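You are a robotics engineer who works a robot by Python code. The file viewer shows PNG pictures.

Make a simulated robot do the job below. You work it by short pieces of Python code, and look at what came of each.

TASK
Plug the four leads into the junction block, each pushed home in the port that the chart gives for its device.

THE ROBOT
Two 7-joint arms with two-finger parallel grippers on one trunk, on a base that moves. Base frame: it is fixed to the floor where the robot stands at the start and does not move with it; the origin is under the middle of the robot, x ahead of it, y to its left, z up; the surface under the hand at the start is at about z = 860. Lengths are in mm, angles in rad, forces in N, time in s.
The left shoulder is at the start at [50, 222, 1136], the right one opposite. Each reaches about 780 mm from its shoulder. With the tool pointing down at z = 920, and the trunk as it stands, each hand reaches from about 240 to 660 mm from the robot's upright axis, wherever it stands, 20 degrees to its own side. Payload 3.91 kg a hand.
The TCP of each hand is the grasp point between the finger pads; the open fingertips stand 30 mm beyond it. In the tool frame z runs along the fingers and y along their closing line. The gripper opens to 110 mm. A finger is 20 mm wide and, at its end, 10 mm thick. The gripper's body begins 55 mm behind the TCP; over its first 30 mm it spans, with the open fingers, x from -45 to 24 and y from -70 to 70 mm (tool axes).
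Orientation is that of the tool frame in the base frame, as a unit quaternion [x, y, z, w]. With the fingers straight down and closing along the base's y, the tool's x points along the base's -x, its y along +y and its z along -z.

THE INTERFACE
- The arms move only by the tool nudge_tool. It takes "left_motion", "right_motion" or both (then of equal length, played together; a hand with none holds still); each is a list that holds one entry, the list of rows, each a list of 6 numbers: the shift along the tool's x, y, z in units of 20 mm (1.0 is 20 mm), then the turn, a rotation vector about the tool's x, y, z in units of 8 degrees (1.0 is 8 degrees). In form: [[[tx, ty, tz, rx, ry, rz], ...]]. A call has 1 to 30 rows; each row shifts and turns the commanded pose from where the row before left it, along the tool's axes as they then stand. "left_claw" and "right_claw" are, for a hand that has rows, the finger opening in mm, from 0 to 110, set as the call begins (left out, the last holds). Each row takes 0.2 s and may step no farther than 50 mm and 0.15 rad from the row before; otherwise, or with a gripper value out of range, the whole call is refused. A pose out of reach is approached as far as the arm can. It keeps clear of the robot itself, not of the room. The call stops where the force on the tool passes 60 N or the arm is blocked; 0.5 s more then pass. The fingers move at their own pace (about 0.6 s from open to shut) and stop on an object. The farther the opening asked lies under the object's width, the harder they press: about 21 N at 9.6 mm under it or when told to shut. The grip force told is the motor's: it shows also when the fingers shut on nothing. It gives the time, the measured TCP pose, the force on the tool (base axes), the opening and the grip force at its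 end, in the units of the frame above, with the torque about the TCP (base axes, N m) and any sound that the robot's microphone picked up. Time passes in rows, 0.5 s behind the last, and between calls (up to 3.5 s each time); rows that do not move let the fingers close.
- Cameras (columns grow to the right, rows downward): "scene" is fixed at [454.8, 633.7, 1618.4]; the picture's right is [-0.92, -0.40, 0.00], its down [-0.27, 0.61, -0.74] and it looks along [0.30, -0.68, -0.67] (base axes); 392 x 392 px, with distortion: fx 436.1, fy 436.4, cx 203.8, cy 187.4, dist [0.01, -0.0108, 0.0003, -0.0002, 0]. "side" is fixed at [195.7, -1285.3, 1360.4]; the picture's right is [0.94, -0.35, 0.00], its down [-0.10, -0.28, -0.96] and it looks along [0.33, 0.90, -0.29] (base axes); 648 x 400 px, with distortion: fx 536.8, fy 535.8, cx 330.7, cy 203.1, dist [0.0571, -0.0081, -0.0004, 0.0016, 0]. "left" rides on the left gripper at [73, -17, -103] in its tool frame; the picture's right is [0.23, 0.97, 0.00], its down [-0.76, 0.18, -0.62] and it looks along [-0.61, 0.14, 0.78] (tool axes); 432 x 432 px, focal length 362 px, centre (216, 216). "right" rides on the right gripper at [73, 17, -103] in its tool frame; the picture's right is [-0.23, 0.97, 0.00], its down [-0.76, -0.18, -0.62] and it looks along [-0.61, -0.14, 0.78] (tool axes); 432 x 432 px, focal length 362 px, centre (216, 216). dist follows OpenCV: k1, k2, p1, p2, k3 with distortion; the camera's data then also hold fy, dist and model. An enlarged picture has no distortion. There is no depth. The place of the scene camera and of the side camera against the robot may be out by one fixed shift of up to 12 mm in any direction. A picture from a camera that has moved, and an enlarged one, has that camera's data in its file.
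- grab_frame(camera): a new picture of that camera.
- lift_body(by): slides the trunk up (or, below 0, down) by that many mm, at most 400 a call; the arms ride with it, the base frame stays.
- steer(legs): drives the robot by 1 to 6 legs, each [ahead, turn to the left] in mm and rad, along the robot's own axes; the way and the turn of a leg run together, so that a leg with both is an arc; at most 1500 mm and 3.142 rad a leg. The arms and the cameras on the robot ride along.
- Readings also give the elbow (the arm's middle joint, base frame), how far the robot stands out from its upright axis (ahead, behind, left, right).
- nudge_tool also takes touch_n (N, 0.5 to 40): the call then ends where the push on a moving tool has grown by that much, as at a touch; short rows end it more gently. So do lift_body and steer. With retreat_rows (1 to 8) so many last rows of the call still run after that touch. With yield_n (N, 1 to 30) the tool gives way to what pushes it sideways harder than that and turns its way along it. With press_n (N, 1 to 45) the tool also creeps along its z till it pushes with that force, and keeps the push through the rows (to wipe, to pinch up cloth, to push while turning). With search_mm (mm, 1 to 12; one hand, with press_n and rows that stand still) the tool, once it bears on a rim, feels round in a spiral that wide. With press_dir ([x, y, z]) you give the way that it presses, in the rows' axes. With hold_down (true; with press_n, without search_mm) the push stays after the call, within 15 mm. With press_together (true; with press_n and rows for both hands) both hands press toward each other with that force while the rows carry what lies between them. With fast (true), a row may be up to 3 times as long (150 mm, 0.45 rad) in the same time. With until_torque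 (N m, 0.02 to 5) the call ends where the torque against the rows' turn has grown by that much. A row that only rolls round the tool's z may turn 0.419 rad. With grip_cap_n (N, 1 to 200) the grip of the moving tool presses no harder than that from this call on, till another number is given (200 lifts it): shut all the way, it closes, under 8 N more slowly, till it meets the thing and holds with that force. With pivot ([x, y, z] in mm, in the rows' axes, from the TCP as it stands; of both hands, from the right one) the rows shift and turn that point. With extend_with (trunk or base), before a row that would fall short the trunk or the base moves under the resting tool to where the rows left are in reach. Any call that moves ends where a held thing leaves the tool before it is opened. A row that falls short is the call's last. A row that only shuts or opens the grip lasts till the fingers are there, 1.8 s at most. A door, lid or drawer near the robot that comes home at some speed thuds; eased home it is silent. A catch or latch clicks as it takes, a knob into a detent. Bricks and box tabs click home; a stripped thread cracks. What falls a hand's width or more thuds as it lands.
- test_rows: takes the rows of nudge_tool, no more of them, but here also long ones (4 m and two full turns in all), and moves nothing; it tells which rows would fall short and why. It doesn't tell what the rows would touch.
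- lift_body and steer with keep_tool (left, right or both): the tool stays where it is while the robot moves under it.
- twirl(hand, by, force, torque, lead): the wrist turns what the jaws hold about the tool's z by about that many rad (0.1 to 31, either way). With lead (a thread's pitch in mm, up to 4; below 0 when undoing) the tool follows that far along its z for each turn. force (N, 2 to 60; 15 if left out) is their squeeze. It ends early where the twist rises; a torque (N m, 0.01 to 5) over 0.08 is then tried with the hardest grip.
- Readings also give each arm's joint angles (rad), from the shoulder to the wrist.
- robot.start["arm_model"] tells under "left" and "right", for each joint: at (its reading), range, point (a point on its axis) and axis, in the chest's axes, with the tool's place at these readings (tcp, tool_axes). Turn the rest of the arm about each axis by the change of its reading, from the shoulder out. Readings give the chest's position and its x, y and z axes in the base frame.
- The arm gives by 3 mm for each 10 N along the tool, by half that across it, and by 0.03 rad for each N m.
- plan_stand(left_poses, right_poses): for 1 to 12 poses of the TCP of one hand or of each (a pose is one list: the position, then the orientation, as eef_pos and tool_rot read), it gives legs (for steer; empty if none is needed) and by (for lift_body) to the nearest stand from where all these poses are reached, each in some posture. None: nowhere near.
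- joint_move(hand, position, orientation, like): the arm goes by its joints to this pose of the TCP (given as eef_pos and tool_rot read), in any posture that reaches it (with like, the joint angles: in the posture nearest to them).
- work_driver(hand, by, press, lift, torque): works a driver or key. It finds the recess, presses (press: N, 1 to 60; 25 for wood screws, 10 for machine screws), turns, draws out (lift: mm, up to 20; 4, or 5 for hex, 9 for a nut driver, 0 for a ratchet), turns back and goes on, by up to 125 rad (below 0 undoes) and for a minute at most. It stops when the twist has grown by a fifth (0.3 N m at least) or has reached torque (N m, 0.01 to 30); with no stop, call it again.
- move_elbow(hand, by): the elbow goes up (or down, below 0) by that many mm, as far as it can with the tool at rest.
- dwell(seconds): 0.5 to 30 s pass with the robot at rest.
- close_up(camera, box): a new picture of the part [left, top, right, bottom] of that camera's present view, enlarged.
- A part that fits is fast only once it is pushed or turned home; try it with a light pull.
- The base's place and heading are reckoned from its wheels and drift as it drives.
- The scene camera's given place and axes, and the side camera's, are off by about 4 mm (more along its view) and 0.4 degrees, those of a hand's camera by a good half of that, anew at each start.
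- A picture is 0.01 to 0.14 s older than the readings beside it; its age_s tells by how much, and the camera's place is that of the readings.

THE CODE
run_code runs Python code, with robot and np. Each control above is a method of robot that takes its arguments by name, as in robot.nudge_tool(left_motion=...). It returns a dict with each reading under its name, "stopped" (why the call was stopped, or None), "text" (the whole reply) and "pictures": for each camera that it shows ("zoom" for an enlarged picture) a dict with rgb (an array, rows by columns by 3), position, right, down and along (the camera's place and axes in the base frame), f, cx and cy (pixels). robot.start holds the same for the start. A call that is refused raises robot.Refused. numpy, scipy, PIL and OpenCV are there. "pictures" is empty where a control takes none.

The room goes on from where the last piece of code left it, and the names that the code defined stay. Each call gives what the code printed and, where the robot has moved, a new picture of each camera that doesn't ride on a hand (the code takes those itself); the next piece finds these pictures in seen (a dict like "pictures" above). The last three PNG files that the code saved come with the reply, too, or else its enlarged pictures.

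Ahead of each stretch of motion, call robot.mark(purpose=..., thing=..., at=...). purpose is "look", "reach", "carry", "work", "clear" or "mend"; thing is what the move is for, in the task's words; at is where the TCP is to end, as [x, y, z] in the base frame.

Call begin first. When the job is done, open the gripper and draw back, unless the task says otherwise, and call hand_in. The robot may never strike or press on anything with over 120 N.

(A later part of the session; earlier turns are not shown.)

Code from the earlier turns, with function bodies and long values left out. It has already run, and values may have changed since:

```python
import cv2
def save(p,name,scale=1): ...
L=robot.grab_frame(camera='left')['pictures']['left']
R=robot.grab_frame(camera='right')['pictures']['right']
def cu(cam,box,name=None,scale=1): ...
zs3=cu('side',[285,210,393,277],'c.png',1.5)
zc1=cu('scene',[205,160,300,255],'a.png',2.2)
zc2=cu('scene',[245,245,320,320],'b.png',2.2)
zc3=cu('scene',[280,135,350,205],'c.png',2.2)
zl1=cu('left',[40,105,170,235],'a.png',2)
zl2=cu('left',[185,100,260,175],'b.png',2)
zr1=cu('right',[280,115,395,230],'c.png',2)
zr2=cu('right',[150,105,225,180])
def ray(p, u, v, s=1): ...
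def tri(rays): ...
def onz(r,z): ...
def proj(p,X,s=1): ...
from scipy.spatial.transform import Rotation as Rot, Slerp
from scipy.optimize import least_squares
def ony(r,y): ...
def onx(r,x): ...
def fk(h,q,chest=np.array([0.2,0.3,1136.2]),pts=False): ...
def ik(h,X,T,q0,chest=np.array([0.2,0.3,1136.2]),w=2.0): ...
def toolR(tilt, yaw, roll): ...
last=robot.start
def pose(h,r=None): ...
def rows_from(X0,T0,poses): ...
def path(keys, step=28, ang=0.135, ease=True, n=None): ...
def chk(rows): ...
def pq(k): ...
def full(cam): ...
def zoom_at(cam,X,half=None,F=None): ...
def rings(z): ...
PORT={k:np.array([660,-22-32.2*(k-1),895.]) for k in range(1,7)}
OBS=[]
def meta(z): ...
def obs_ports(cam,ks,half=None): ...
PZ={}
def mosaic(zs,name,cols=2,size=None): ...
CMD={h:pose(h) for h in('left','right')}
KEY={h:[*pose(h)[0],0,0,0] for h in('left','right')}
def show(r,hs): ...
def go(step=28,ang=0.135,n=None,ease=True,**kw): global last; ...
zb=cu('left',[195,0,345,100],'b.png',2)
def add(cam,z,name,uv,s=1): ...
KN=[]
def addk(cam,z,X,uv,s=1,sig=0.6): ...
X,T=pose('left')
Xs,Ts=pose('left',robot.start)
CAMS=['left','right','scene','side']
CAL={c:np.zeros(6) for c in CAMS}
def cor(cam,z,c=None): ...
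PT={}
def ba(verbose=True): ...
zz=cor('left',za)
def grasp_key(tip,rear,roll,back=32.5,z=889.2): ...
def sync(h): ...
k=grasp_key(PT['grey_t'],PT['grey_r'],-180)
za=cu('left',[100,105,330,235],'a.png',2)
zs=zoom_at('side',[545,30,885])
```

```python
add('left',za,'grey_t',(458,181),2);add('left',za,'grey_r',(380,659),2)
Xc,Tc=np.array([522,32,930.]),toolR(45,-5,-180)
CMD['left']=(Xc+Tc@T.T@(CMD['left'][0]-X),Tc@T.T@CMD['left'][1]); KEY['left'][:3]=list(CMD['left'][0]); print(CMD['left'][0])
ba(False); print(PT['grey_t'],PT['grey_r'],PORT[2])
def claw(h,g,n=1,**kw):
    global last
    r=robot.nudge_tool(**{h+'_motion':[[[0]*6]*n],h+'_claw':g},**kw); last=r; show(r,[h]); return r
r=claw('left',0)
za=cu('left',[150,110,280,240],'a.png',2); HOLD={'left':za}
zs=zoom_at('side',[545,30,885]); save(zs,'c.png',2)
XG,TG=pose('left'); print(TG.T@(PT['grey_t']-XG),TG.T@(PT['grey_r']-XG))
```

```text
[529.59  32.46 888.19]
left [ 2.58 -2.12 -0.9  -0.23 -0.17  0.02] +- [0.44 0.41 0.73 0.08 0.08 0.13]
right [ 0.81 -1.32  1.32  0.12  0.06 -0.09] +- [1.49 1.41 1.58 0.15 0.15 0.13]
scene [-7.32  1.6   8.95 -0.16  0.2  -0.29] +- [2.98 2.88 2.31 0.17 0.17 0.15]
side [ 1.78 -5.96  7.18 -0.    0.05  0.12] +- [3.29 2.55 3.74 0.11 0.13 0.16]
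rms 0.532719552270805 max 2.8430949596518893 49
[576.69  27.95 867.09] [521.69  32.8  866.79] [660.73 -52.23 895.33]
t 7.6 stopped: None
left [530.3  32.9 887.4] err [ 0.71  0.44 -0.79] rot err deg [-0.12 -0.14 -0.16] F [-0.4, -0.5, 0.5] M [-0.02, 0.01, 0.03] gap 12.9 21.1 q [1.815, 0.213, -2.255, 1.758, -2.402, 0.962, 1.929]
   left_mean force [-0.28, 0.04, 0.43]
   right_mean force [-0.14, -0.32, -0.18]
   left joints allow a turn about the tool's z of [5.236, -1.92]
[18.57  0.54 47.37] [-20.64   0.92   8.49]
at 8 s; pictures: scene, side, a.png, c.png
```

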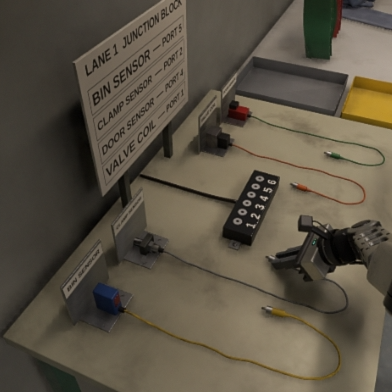

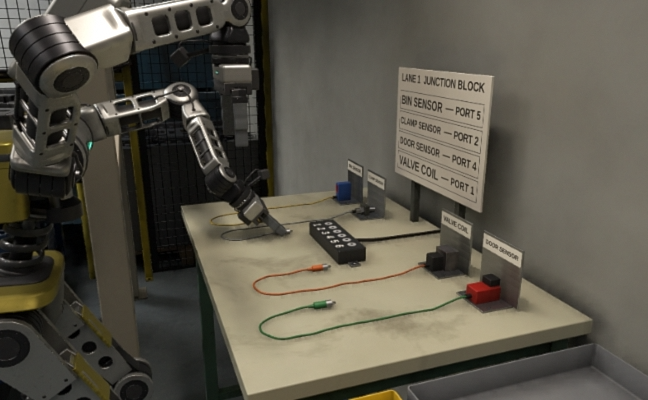

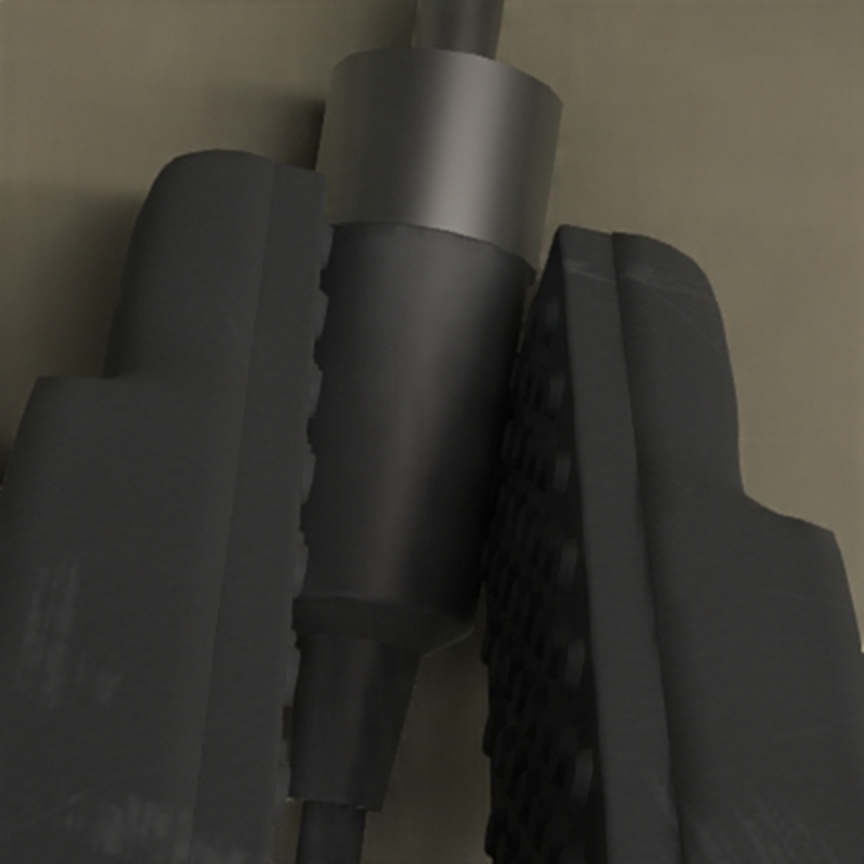

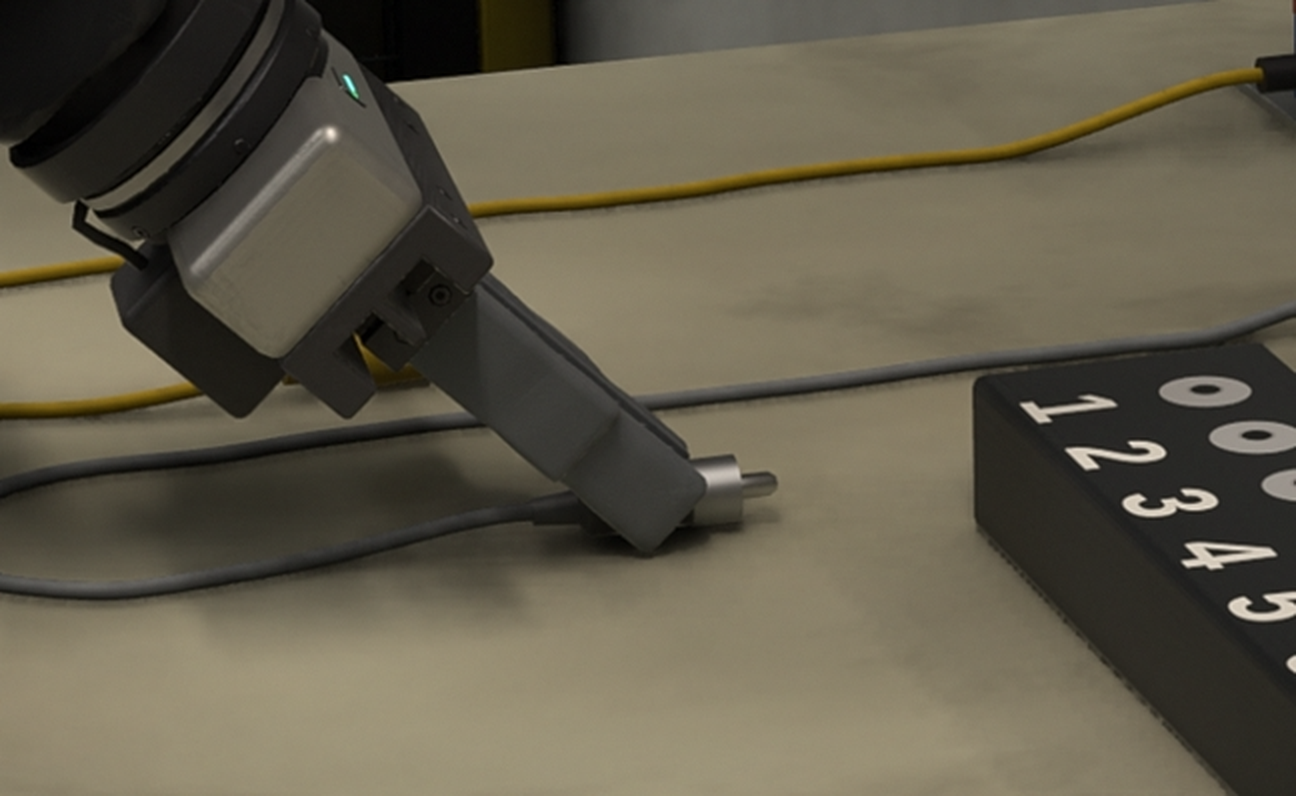

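```python
HOLD['left']=cu('left',[150,80,290,220])
TIP={'left':np.array([18.8,0,47.1])}
def tip_key(h,X,tilt,yaw,roll=0): return [*(np.array(X)-toolR(tilt,yaw,roll)@TIP[h]),tilt,yaw,roll]
fl=lambda v:[round(float(x),1) for x in v[:3]]
k=tip_key('left',PORT[2]+[0,0,12],44.5,-12); print(k)
robot.mark(purpose='carry',thing='plug of the clamp sensor lead',at=fl(k))
r=go(left=[[536,31,925,45,-5,-174],[585,0,975,45,-8,-90],[636,-45,972,44.5,-12,-8],k],step=20)
F=full('left'); save(F,'a.png',2)
zs=zoom_at('side',PORT[2]+[-10,0,30]); save(zs,'b.png',2)
zc=zoom_at('scene',PORT[2]+[-10,0,30],50); save(zc,'c.png',2)
```

```text
[np.float64(641.558180812829), np.float64(-48.15662327555673), np.float64(954.1045026149682), 44.5, -12, 0]
left rows (27, np.float64(19.4), np.float64(0.131))
t 13.5 stopped: None
left [642.2 -47.1 953.9] err [ 0.64  1.06 -0.2 ] rot err deg [-0.   -0.28  0.11] F [0.8, 0.6, -0.9] M [-0.01, 0.0, 0.01] gap 12.5 21.3 q [1.799, -0.052, -2.175, 1.084, -1.859, 0.716, -1.885]
   left joints allow a turn about the tool's z of [1.047, -5.411]
at 13 s; pictures: scene, side, a.png, b.png, c.png
```

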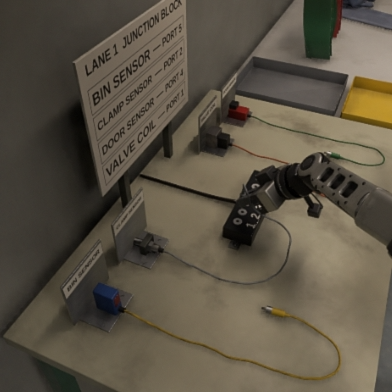

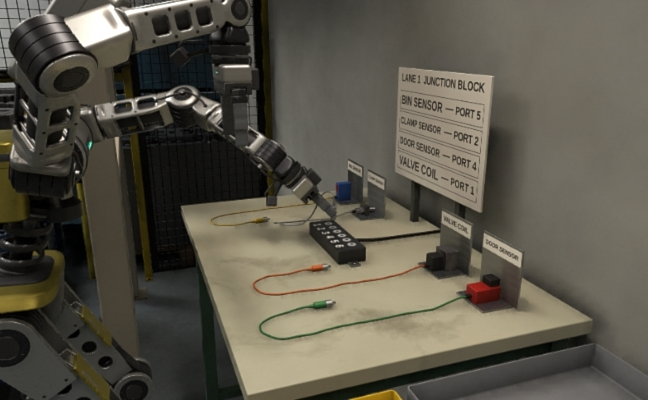

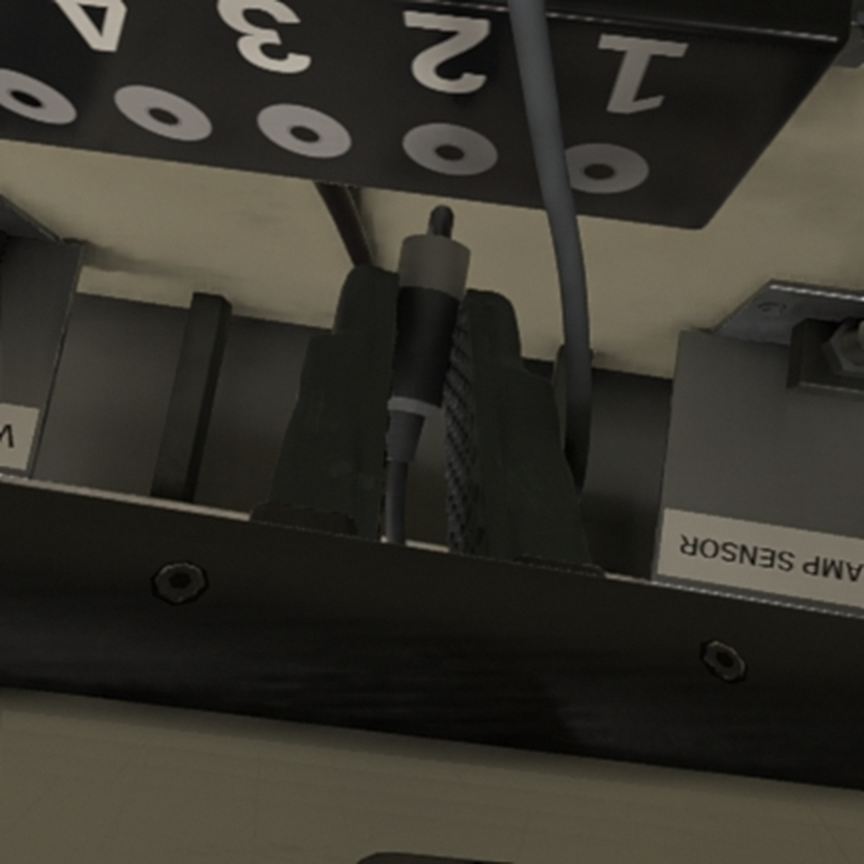

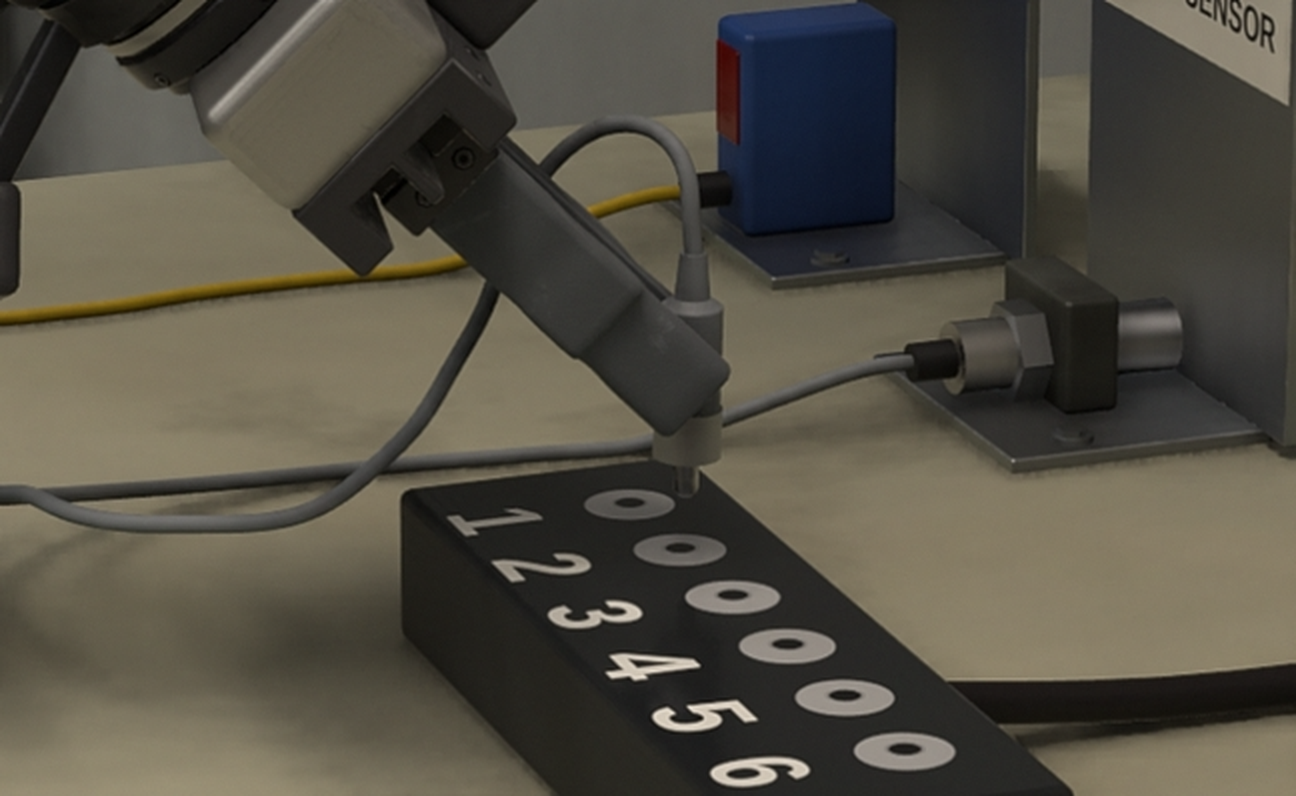

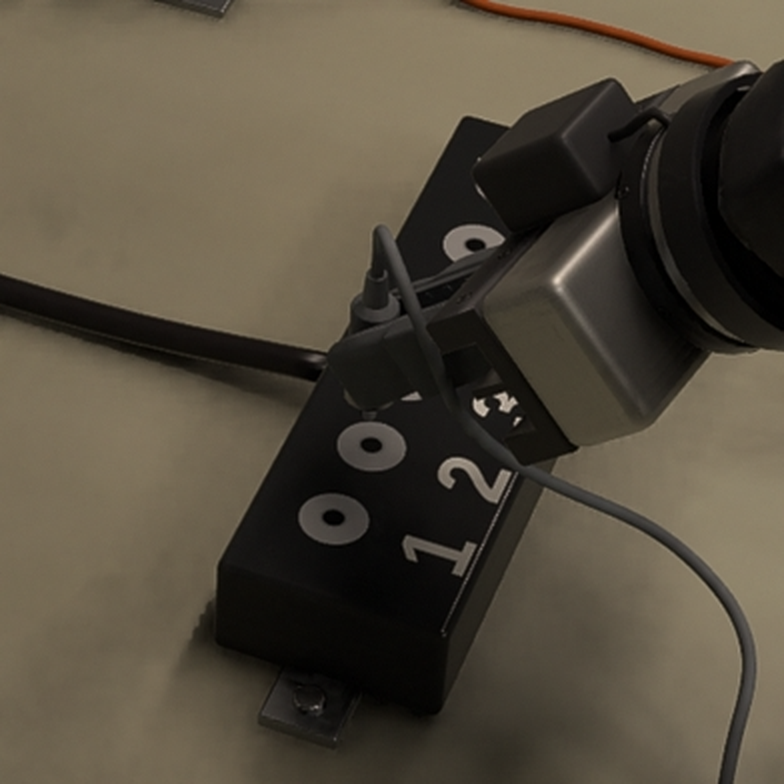

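```python
def rings(z,ths=(75,60,50,90)):
    g=cv2.GaussianBlur(z['rgb'].astype(np.float32).mean(2),(0,0),0.9)
    g4=cv2.resize(g,None,fx=3,fy=3,interpolation=cv2.INTER_CUBIC); out=[]
    for th in ths:
        m=(g4>th).astype(np.uint8)
        cs,hi=cv2.findContours(m,cv2.RETR_CCOMP,cv2.CHAIN_APPROX_NONE)
        for i,c in enumerate(cs):
            if hi[0][i][3]!=-1 or hi[0][i][2]==-1 or len(c)<60: continue
            e=cv2.fitEllipse(c); A=cv2.contourArea(c)
            ch=max([cs[j] for j in range(len(cs)) if hi[0][j][3]==i],key=cv2.contourArea)
            if len(ch)<12: continue
            e2=cv2.fitEllipse(ch)
            if abs(A/(np.pi*e[1][0]*e[1][1]/4)-1)<0.004 and 0.05<cv2.contourArea(ch)/A<0.2:
                c0=(np.array(e[0])+0.5)/3-0.5
                if all(np.linalg.norm(c0-o[0])>8 for o in out): out.append((c0,(np.array(e2[0])+0.5)/3-0.5,max(e[1])/3,max(e2[1])/3))
    return out
obs_ports('left',[2,3,4])
def bright(z,g=0.6): return (255*(z['rgb']/255.)**g).astype(np.uint8)
def overlay(cam,z,tip,axis,s=2,g=0.6,port=None):
    im=cv2.resize(bright(z,g),None,fx=s,fy=s,interpolation=cv2.INTER_CUBIC); zz=cor(cam,z)
    a=axis/np.linalg.norm(axis); u=np.cross(a,[0.1,1,0.2]); u/=np.linalg.norm(u); v=np.cross(a,u)
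    for d,rad in [(0,1.3),(9,7.35),(20.4,7.35),(43.2,6.7),(55.2,3.0)]:
        for t in np.linspace(0,2*np.pi,24,endpoint=False):
            p=proj(zz,tip-a*d+rad*(u*np.cos(t)+v*np.sin(t)),s); cv2.circle(im,(int(round(p[0])),int(round(p[1]))),1,(255,0,255),-1)
    if port is not None:
        for t in np.linspace(0,2*np.pi,24,endpoint=False):
            p=proj(zz,port+10.25*np.array([np.cos(t),np.sin(t),0]),s); cv2.circle(im,(int(round(p[0])),int(round(p[1]))),1,(0,255,255),-1)
    return im
ba(False); print(PORT[2])
def look(h,k,name='a.png',ax=None):
    X,T=pose(h); tip=X+T@TIP[h]; a=T@AX[h]; print('tip-port',tip-PORT[k],'axis',a)
    Z={h:cu(h,[150,70,300,235]),'side':zoom_at('side',PORT[k]+[0,0,25]),'scene':zoom_at('scene',PORT[k]+[0,0,25])}
    ims=[overlay(h,Z[h],tip,a,2,port=PORT[k]),overlay('side',Z['side'],tip,a,4,port=PORT[k])[364:1228,1000:1600],overlay('scene',Z['scene'],tip,a,4,port=PORT[k])[352:1216,534:1034]]
    save(np.hstack(ims),name); return Z
AX={'left':np.array([0.713,0,0.701])}
Z=look('left',2)
mosaic([bright(HOLD['left']),bright(cu('left',[150,80,290,220]))],'b.png',size=2)
```

```text
left 2 [666.67 -55.57 895.33] hole [668.2  -55.59 895.33] dia 20.7 6.8
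left 3 [666.97 -88.41 895.33] hole [668.47 -88.62 895.33] dia 21.5 6.8
left 4 [ 667.27 -121.16  895.33] hole [ 668.77 -121.64  895.33] dia 23.1 7.4
left [ 3.09 -2.21 -2.03 -0.29 -0.24  0.01] +- [0.27 0.37 0.49 0.06 0.04 0.1 ]
right [ 0.34 -0.98  0.62  0.09  0.04 -0.09] +- [1.45 1.39 1.51 0.15 0.14 0.13]
scene [-5.82  1.37  7.16 -0.12  0.11 -0.23] +- [2.85 2.75 2.08 0.16 0.15 0.14]
side [ 2.21 -6.42  4.56 -0.    0.04  0.07] +- [3.17 2.45 3.41 0.1  0.12 0.14]
rms 0.549159856018882 max 2.721832012481793 49
[660.94 -52.72 895.92]
tip-port [ 0.68  1.58 11.3 ] axis [-0.01  0.   -1.  ]
at 13 s; pictures: a.png, b.png
```

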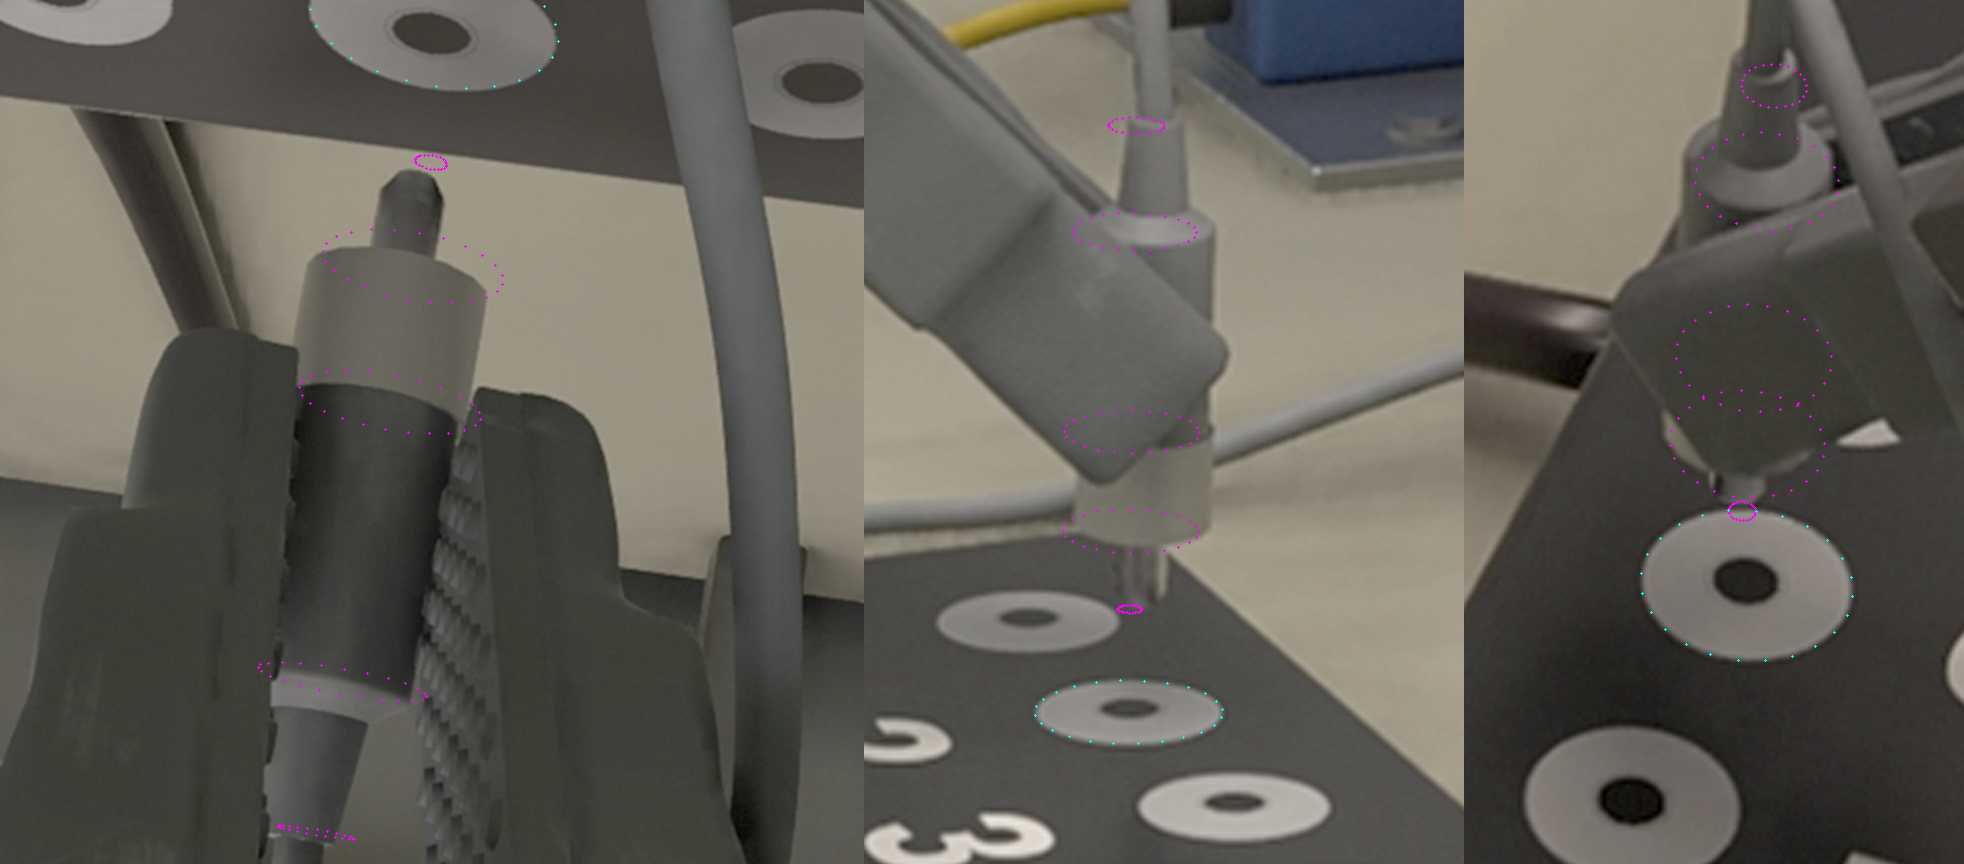

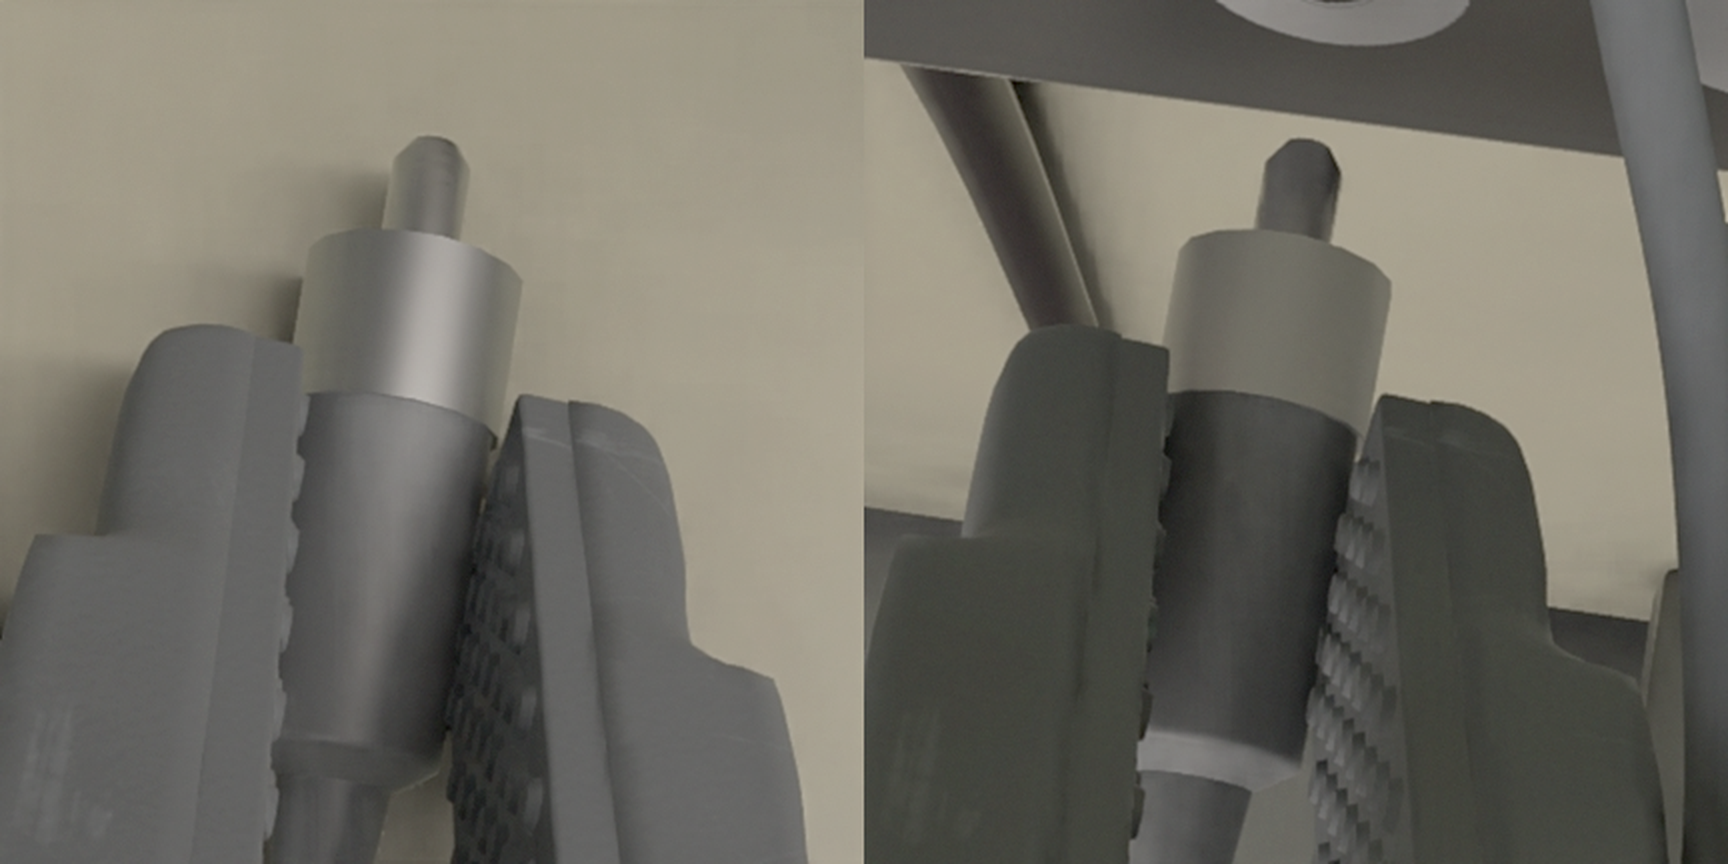

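```python
def tri_m(h,Z,a=None,b=None,c=None):
    rs=[]
    if a: rs.append(ray(cor(h,Z[h]),*a,2))
    if b: rs.append(ray(cor('side',Z['side']),b[0]-864+1000,b[1]+364,4))
    if c: rs.append(ray(cor('scene',Z['scene']),c[0]-1464+534,c[1]+352,4))
    return tri(rs)
t,e1=tri_m('left',Z,(414,175),(1141,602),(1735,497)); rr,e2=tri_m('left',Z,(307,840),(1155,122),(1765,62))
a=(t-rr)/np.linalg.norm(t-rr); print(t-PORT[2],e1,rr-PORT[2],e2,a,np.linalg.norm(t-rr))
X,T=pose('left'); print(T.T@(t-X),T.T@a)
```

```text
[ 1.69  0.54 12.08] [0.3, 0.1, 0.3] [ 2.94  0.15 67.19] [0.5, 0.3, 0.5] [-0.02  0.01 -1.  ] 55.13093422858528
[17.4  -0.81 47.39] [0.72 0.   0.69]
at 13 s; pictures: none, as the robot has not moved
```

```python
TIP['left']=T.T@(t-X); AX['left']=T.T@a
def state(h,k):
    X,T=pose(h); print('tip-port',X+T@TIP[h]-PORT[k],'axis',T@AX[h])
def off(h):
    X,T=pose(h); return (X+T@TIP[h])-(CMD[h][0]+CMD[h][1]@TIP[h])
o=off('left'); print(o); o[2]=0
k1=tip_key('left',PORT[2]-0.8*o+[0,0,4],45.6,-12); k2=tip_key('left',PORT[2]-0.8*o+[0,0,-9],45.6,-12)
robot.mark(purpose='work',thing='push the clamp sensor plug into port 2',at=fl(k2))
r=go(left=[k1,k2],step=2.0,touch_n=5); state('left',2); print(r['text'])
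Z=look('left',2)
```

```text
[ 0.88  1.1  -0.11]
left rows (13, np.float64(1.9), np.float64(0.005))
t 16.3 stopped: stopped in row 12 (left hand): the force on the tool changed by as much as was asked; the commanded pose now lies on the row's line, as far along as the tool got
left [640.1 -48.2 940.5] err [0.91 0.09 7.99] rot err deg [-0.15  0.07  0.23] F [0.3, -0.9, 0.1] M [0.0, -0.01, 0.0] gap 12.5 21.3 q [1.777, -0.058, -2.197, 1.094, -1.922, 0.695, -1.813]
   left joints allow a turn about the tool's z of [1.222, -5.411]
   stopped in row 12 (left hand) the force on the tool changed by as much as was asked; the commanded pose now lies on the row's line, as far along as the tool got
tip-port [ 0.18 -0.82 -1.02] axis [-0.01  0.   -1.  ]
time_s: 16.3
left_eef_pos: [640.1, -48.2, 940.5]
left_tool_rot: [0.094, 0.917, -0.041, 0.385]
left_contact_force: [0.3, -0.9, 0.1]
left_moment: [0.0, -0.01, 0.0]
left_finger_gap: 12.5
left_grasp_force: 21.3
left_joint angles: [1.777, -0.058, -2.197, 1.094, -1.922, 0.695, -1.813]
left_elbow: [339.8, 187.5, 1187.7]
right_eef_pos: [371.9, -320.9, 1216.9]
right_tool_rot: [0.0, 1.0, 0.0, -0.001]
right_contact_force: [-0.2, -0.6, -0.9]
right_moment: [0.04, 0.0, 0.0]
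right_finger_gap: 110.0
right_grasp_force: 0.0
right_joint angles: [-0.239, 2.314, 0.635, 1.627, -0.819, 1.77, -2.674]
right_elbow: [115.0, -432.6, 1335.6]
left joints allow a turn about the tool's z of: [1.222, -5.411]
trunk travel left (down, up): [-379.0, 104.0]
robot x, y, heading: [-1.4, 1.4, 0.001]
stands out: [670.0, 293.0, 293.0, 507.0]
chest position: [0.2, 0.3, 1136.6]
chest axes: [[1.0, 0.0, 0.0001], [0.0, 1.0, 0.0], [-0.0001, 0.0, 1.0]]
stopped in row 12 (left hand): the force on the tool changed by as much as was asked; the commanded pose now lies on the row's line, as far along as the tool got
tip-port [ 0.18 -0.82 -1.02] axis [-0.01  0.   -1.  ]
at 16 s; pictures: scene, side, a.png
```

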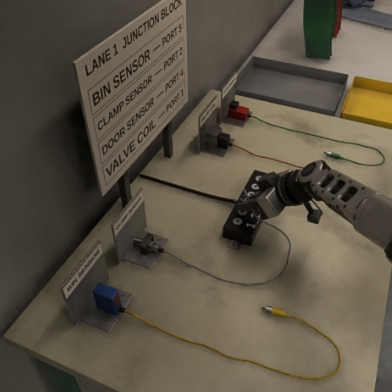

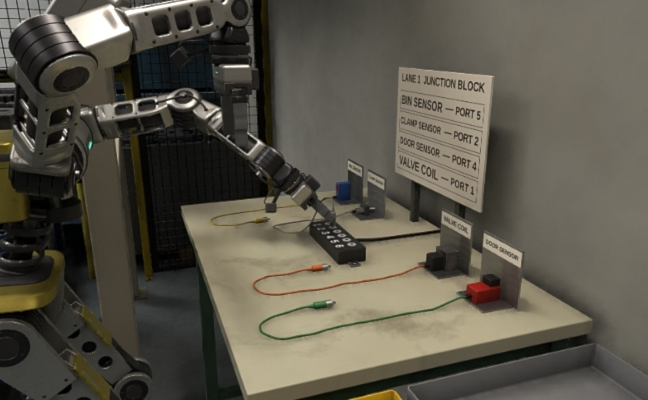

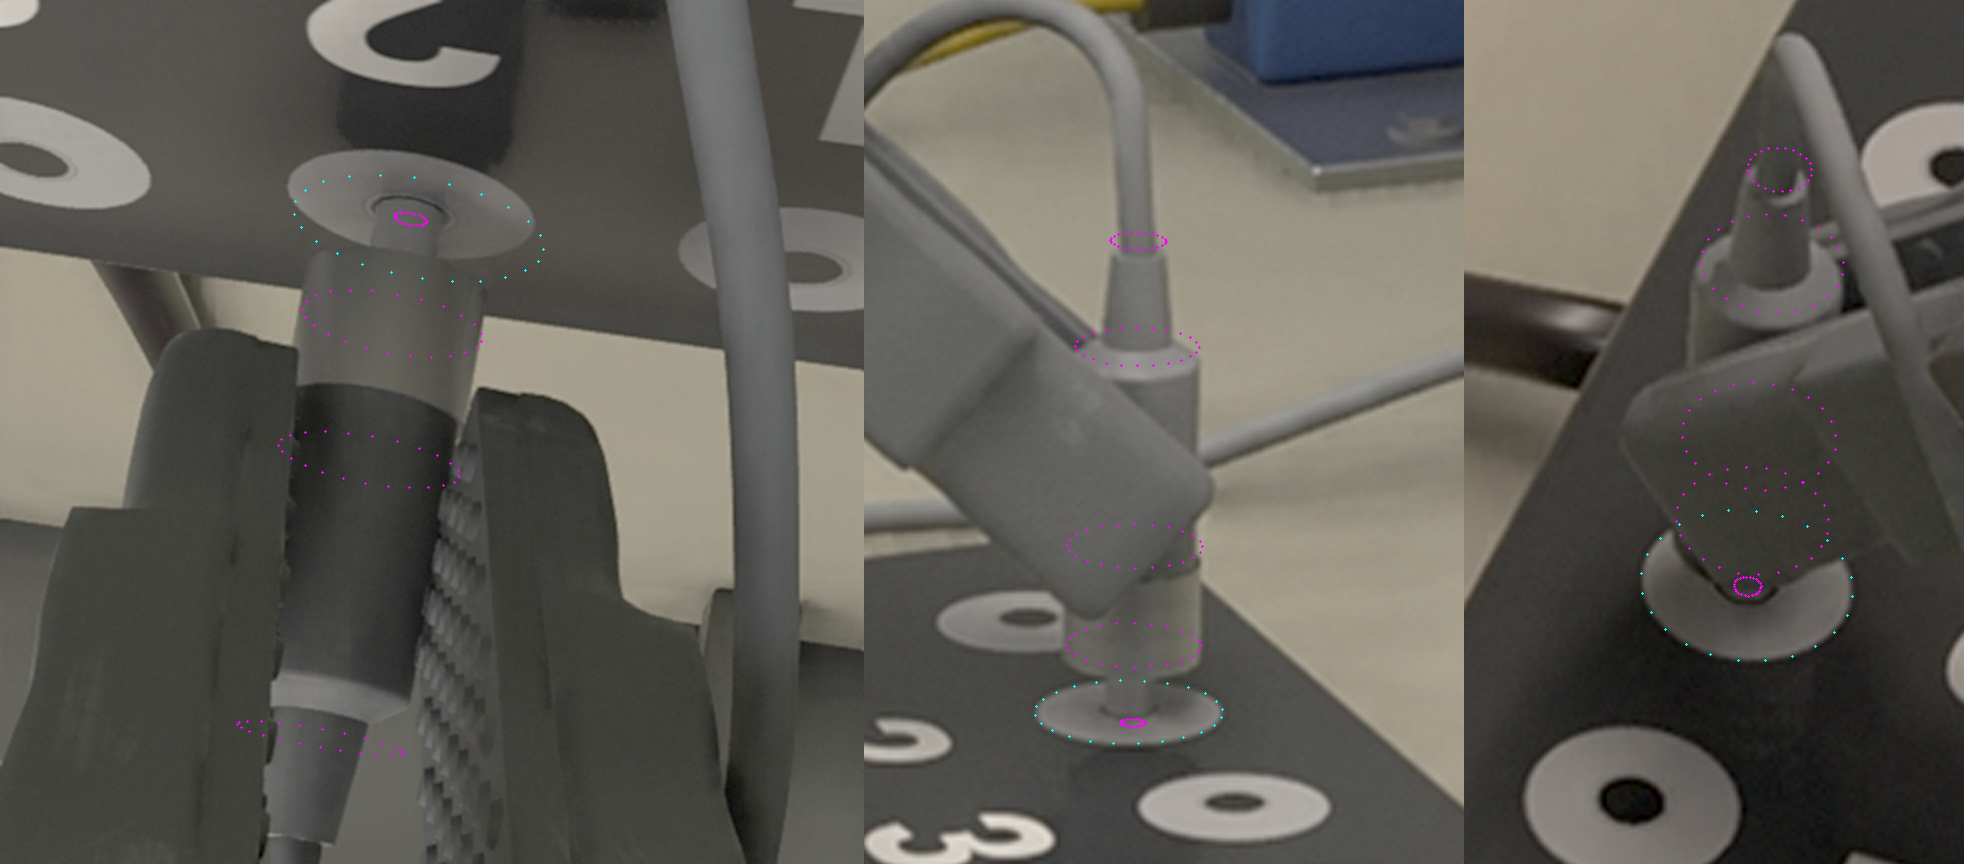

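```python
CT={}
for h,F in(('left',L),('right',R)):
    Xs,Ts=pose(h,robot.start); CT[h]=(Ts.T@(F['position']-Xs),Ts.T@np.c_[F['right'],F['down'],F['along']])
def now(h):
    F=full(h); T=Rot.from_matrix(np.c_[F['right'],F['down'],F['along']]@CT[h][1].T).as_matrix(); X=F['position']-T@CT[h][0]
    last[h+'_eef_pos']=list(X); last[h+'_tool_rot']=list(Rot.from_matrix(T).as_quat()); return X,T
now('left'); state('left',2)
def press(h,k,N,n=6,fw=0.08):
    global last
    X,T=pose(h); hd=T[:,2].copy(); hd[2]=0; hd/=np.linalg.norm(hd); d=T.T@(np.array([0,0,-1])+fw*hd); d/=np.linalg.norm(d)
    r=robot.nudge_tool(**{h+'_motion':[[[0]*6]*n]},press_n=N,press_dir=[float(v) for v in d]); last=r; show(r,[h]); state(h,k)
    print([l for l in r['text'].split('\n') if not any(l.startswith(s) for s in('left','right','chest','time','trunk','robot','stands'))])
    now(h); state(h,k); return r
r=press('left',2,18)
Z=look('left',2)
```

```text
tip-port [-0.58 -1.09 -3.73] axis [-0.01  0.   -1.  ]
t 17.8 stopped: None
left [640.3 -47.7 932.5] err [ 0.2  0.5 -8. ] rot err deg [-0.06 -0.61  0.  ] F [-7.4, 3.3, 14.3] M [0.02, -0.06, 0.03] gap 12.5 20.8 q [1.758, -0.066, -2.208, 1.08, -1.953, 0.686, -1.789]
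   left_mean force [-5.03, 2.28, 9.73]
   right_mean force [-0.16, -0.05, 0.01]
   left joints allow a turn about the tool's z of [1.222, -5.411]
   heard snap
tip-port [ 0.87 -0.37 -8.79] axis [ 0. -0. -1.]
['heard: snap']
tip-port [ 0.99 -0.45 -9.52] axis [ 0.  0. -1.]
tip-port [ 0.99 -0.45 -9.52] axis [ 0.  0. -1.]
at 18 s; pictures: scene, side, a.png
```

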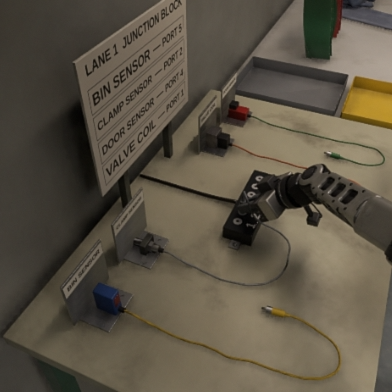

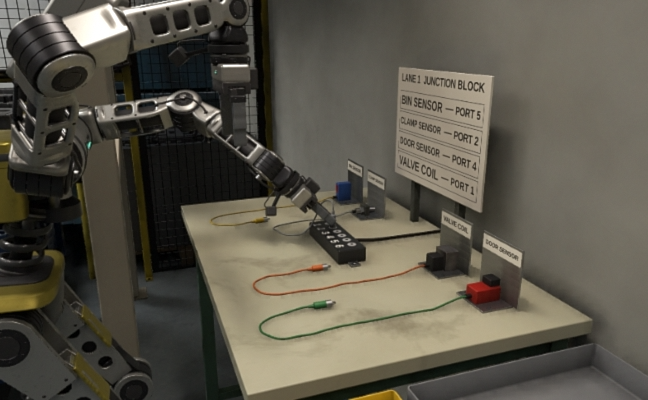

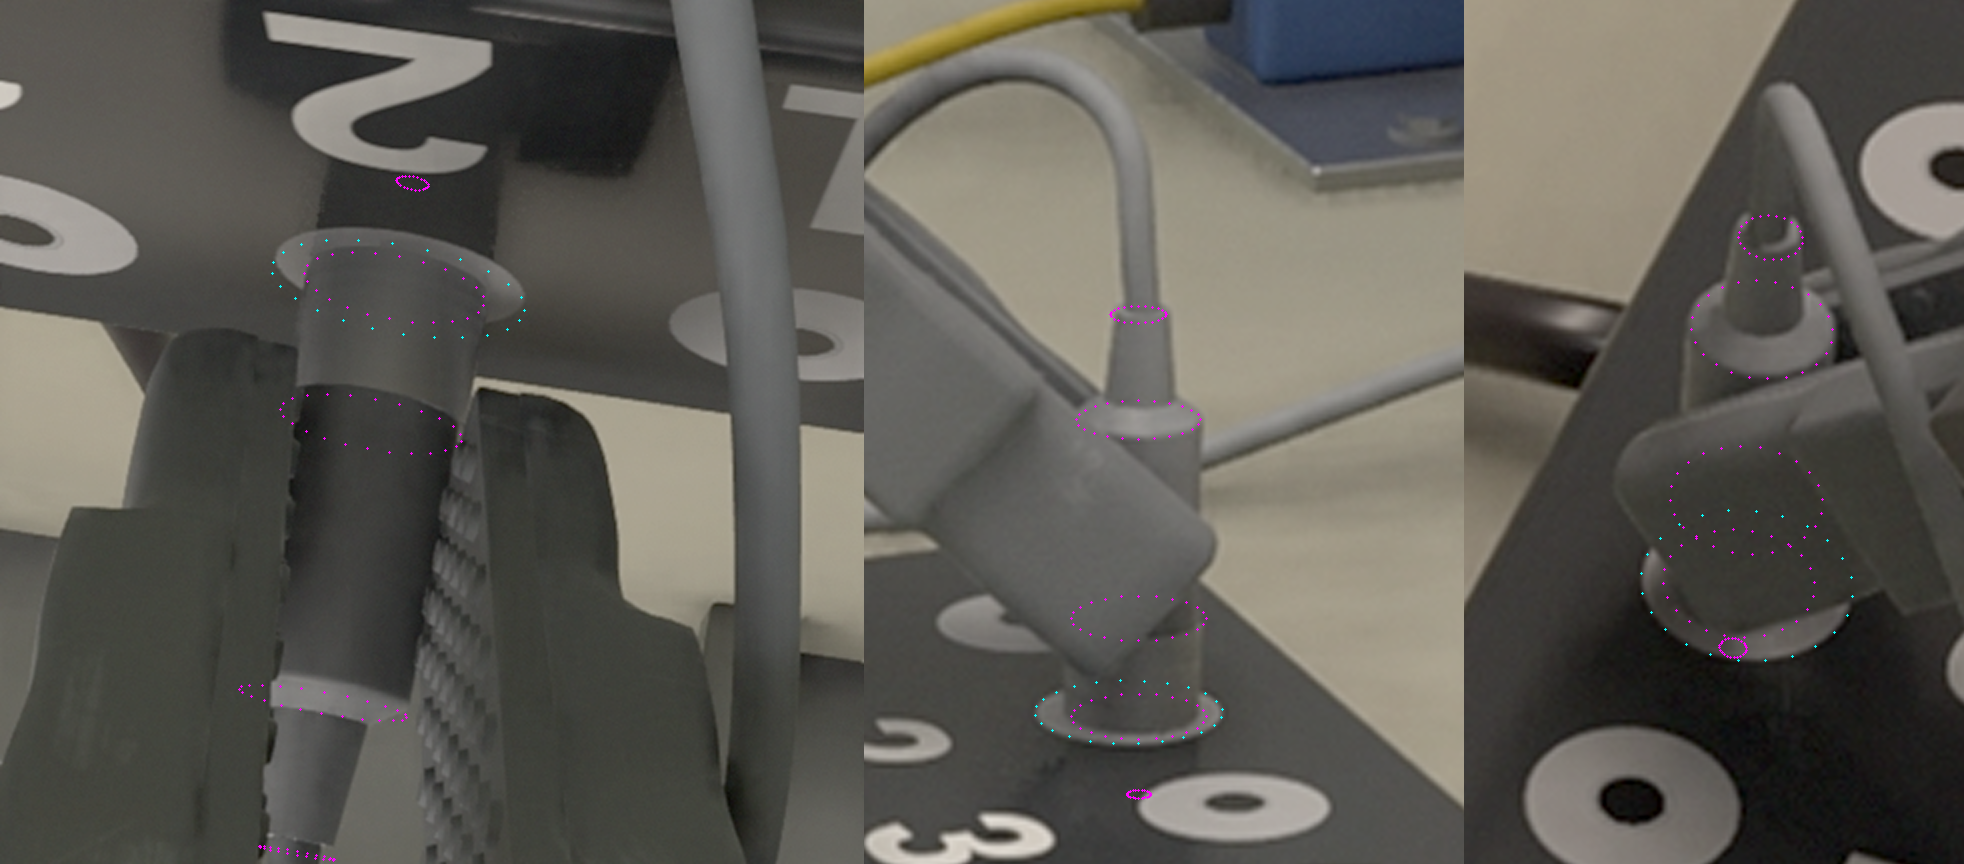

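```python
g=robot.grab_frame(camera='left'); print(g.keys(), g['text'])
g=robot.test_rows(left_motion=[[[0,0,-0.1,0,0,0]]]); print(g.keys())
now('left'); state('left',2)
```

```text
dict_keys(['stopped', 'text', 'taken', 'pictures']) taken
dict_keys(['stopped', 'text', 'every row is in reach', 'pictures'])
tip-port [ 0.99 -0.45 -9.52] axis [ 0.  0. -1.]
at 18 s; pictures: scene, side
```

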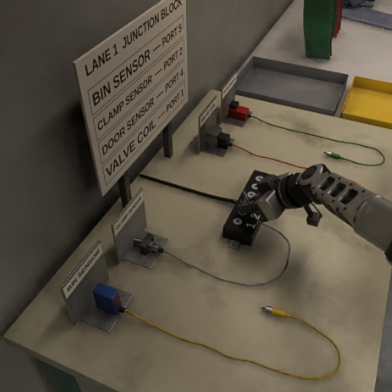

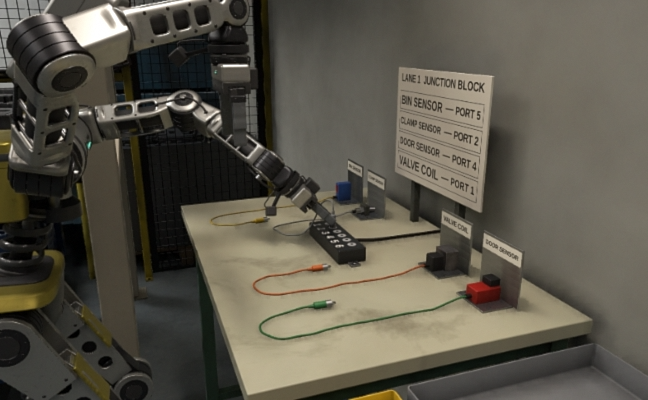

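```python
def pull(h,k,N=4,n=4):
    global last
    X,T=pose(h); d=T.T@np.array([0,0,1.])
    r=robot.nudge_tool(**{h+'_motion':[[[0]*6]*n]},press_n=N,press_dir=[float(v) for v in d]); last=r; show(r,[h]); state(h,k)
    print([l for l in r['text'].split('\n') if not any(l.startswith(s) for s in('left','right','chest','time','trunk','robot','stands'))])
    now(h); state(h,k); return r
robot.mark(purpose='work',thing='light pull on the clamp sensor plug',at=fl(pose('left')[0]))
r=pull('left',2)
Z=look('left',2)
```

```text
t 18.9 stopped: None
left [640.3 -46.9 935. ] err [ 0.2  1.3 -5.5] rot err deg [ 0.11  0.61 -0.11] F [-2.6, 1.4, -9.8] M [0.06, 0.35, 0.01] gap 12.1 20.7 q [1.765, -0.065, -2.192, 1.072, -1.899, 0.7, -1.845]
   left_mean force [-3.1, 1.56, -0.38]
   right_mean force [-0.13, -0.16, -0.07]
   left joints allow a turn about the tool's z of [1.222, -5.411]
tip-port [-0.11  0.53 -6.75] axis [-0.02  0.   -1.  ]
[]
tip-port [-0.38 -0.68 -7.21] axis [-0.02  0.   -1.  ]
tip-port [-0.38 -0.68 -7.21] axis [-0.02  0.   -1.  ]
at 19 s; pictures: scene, side, a.png
```

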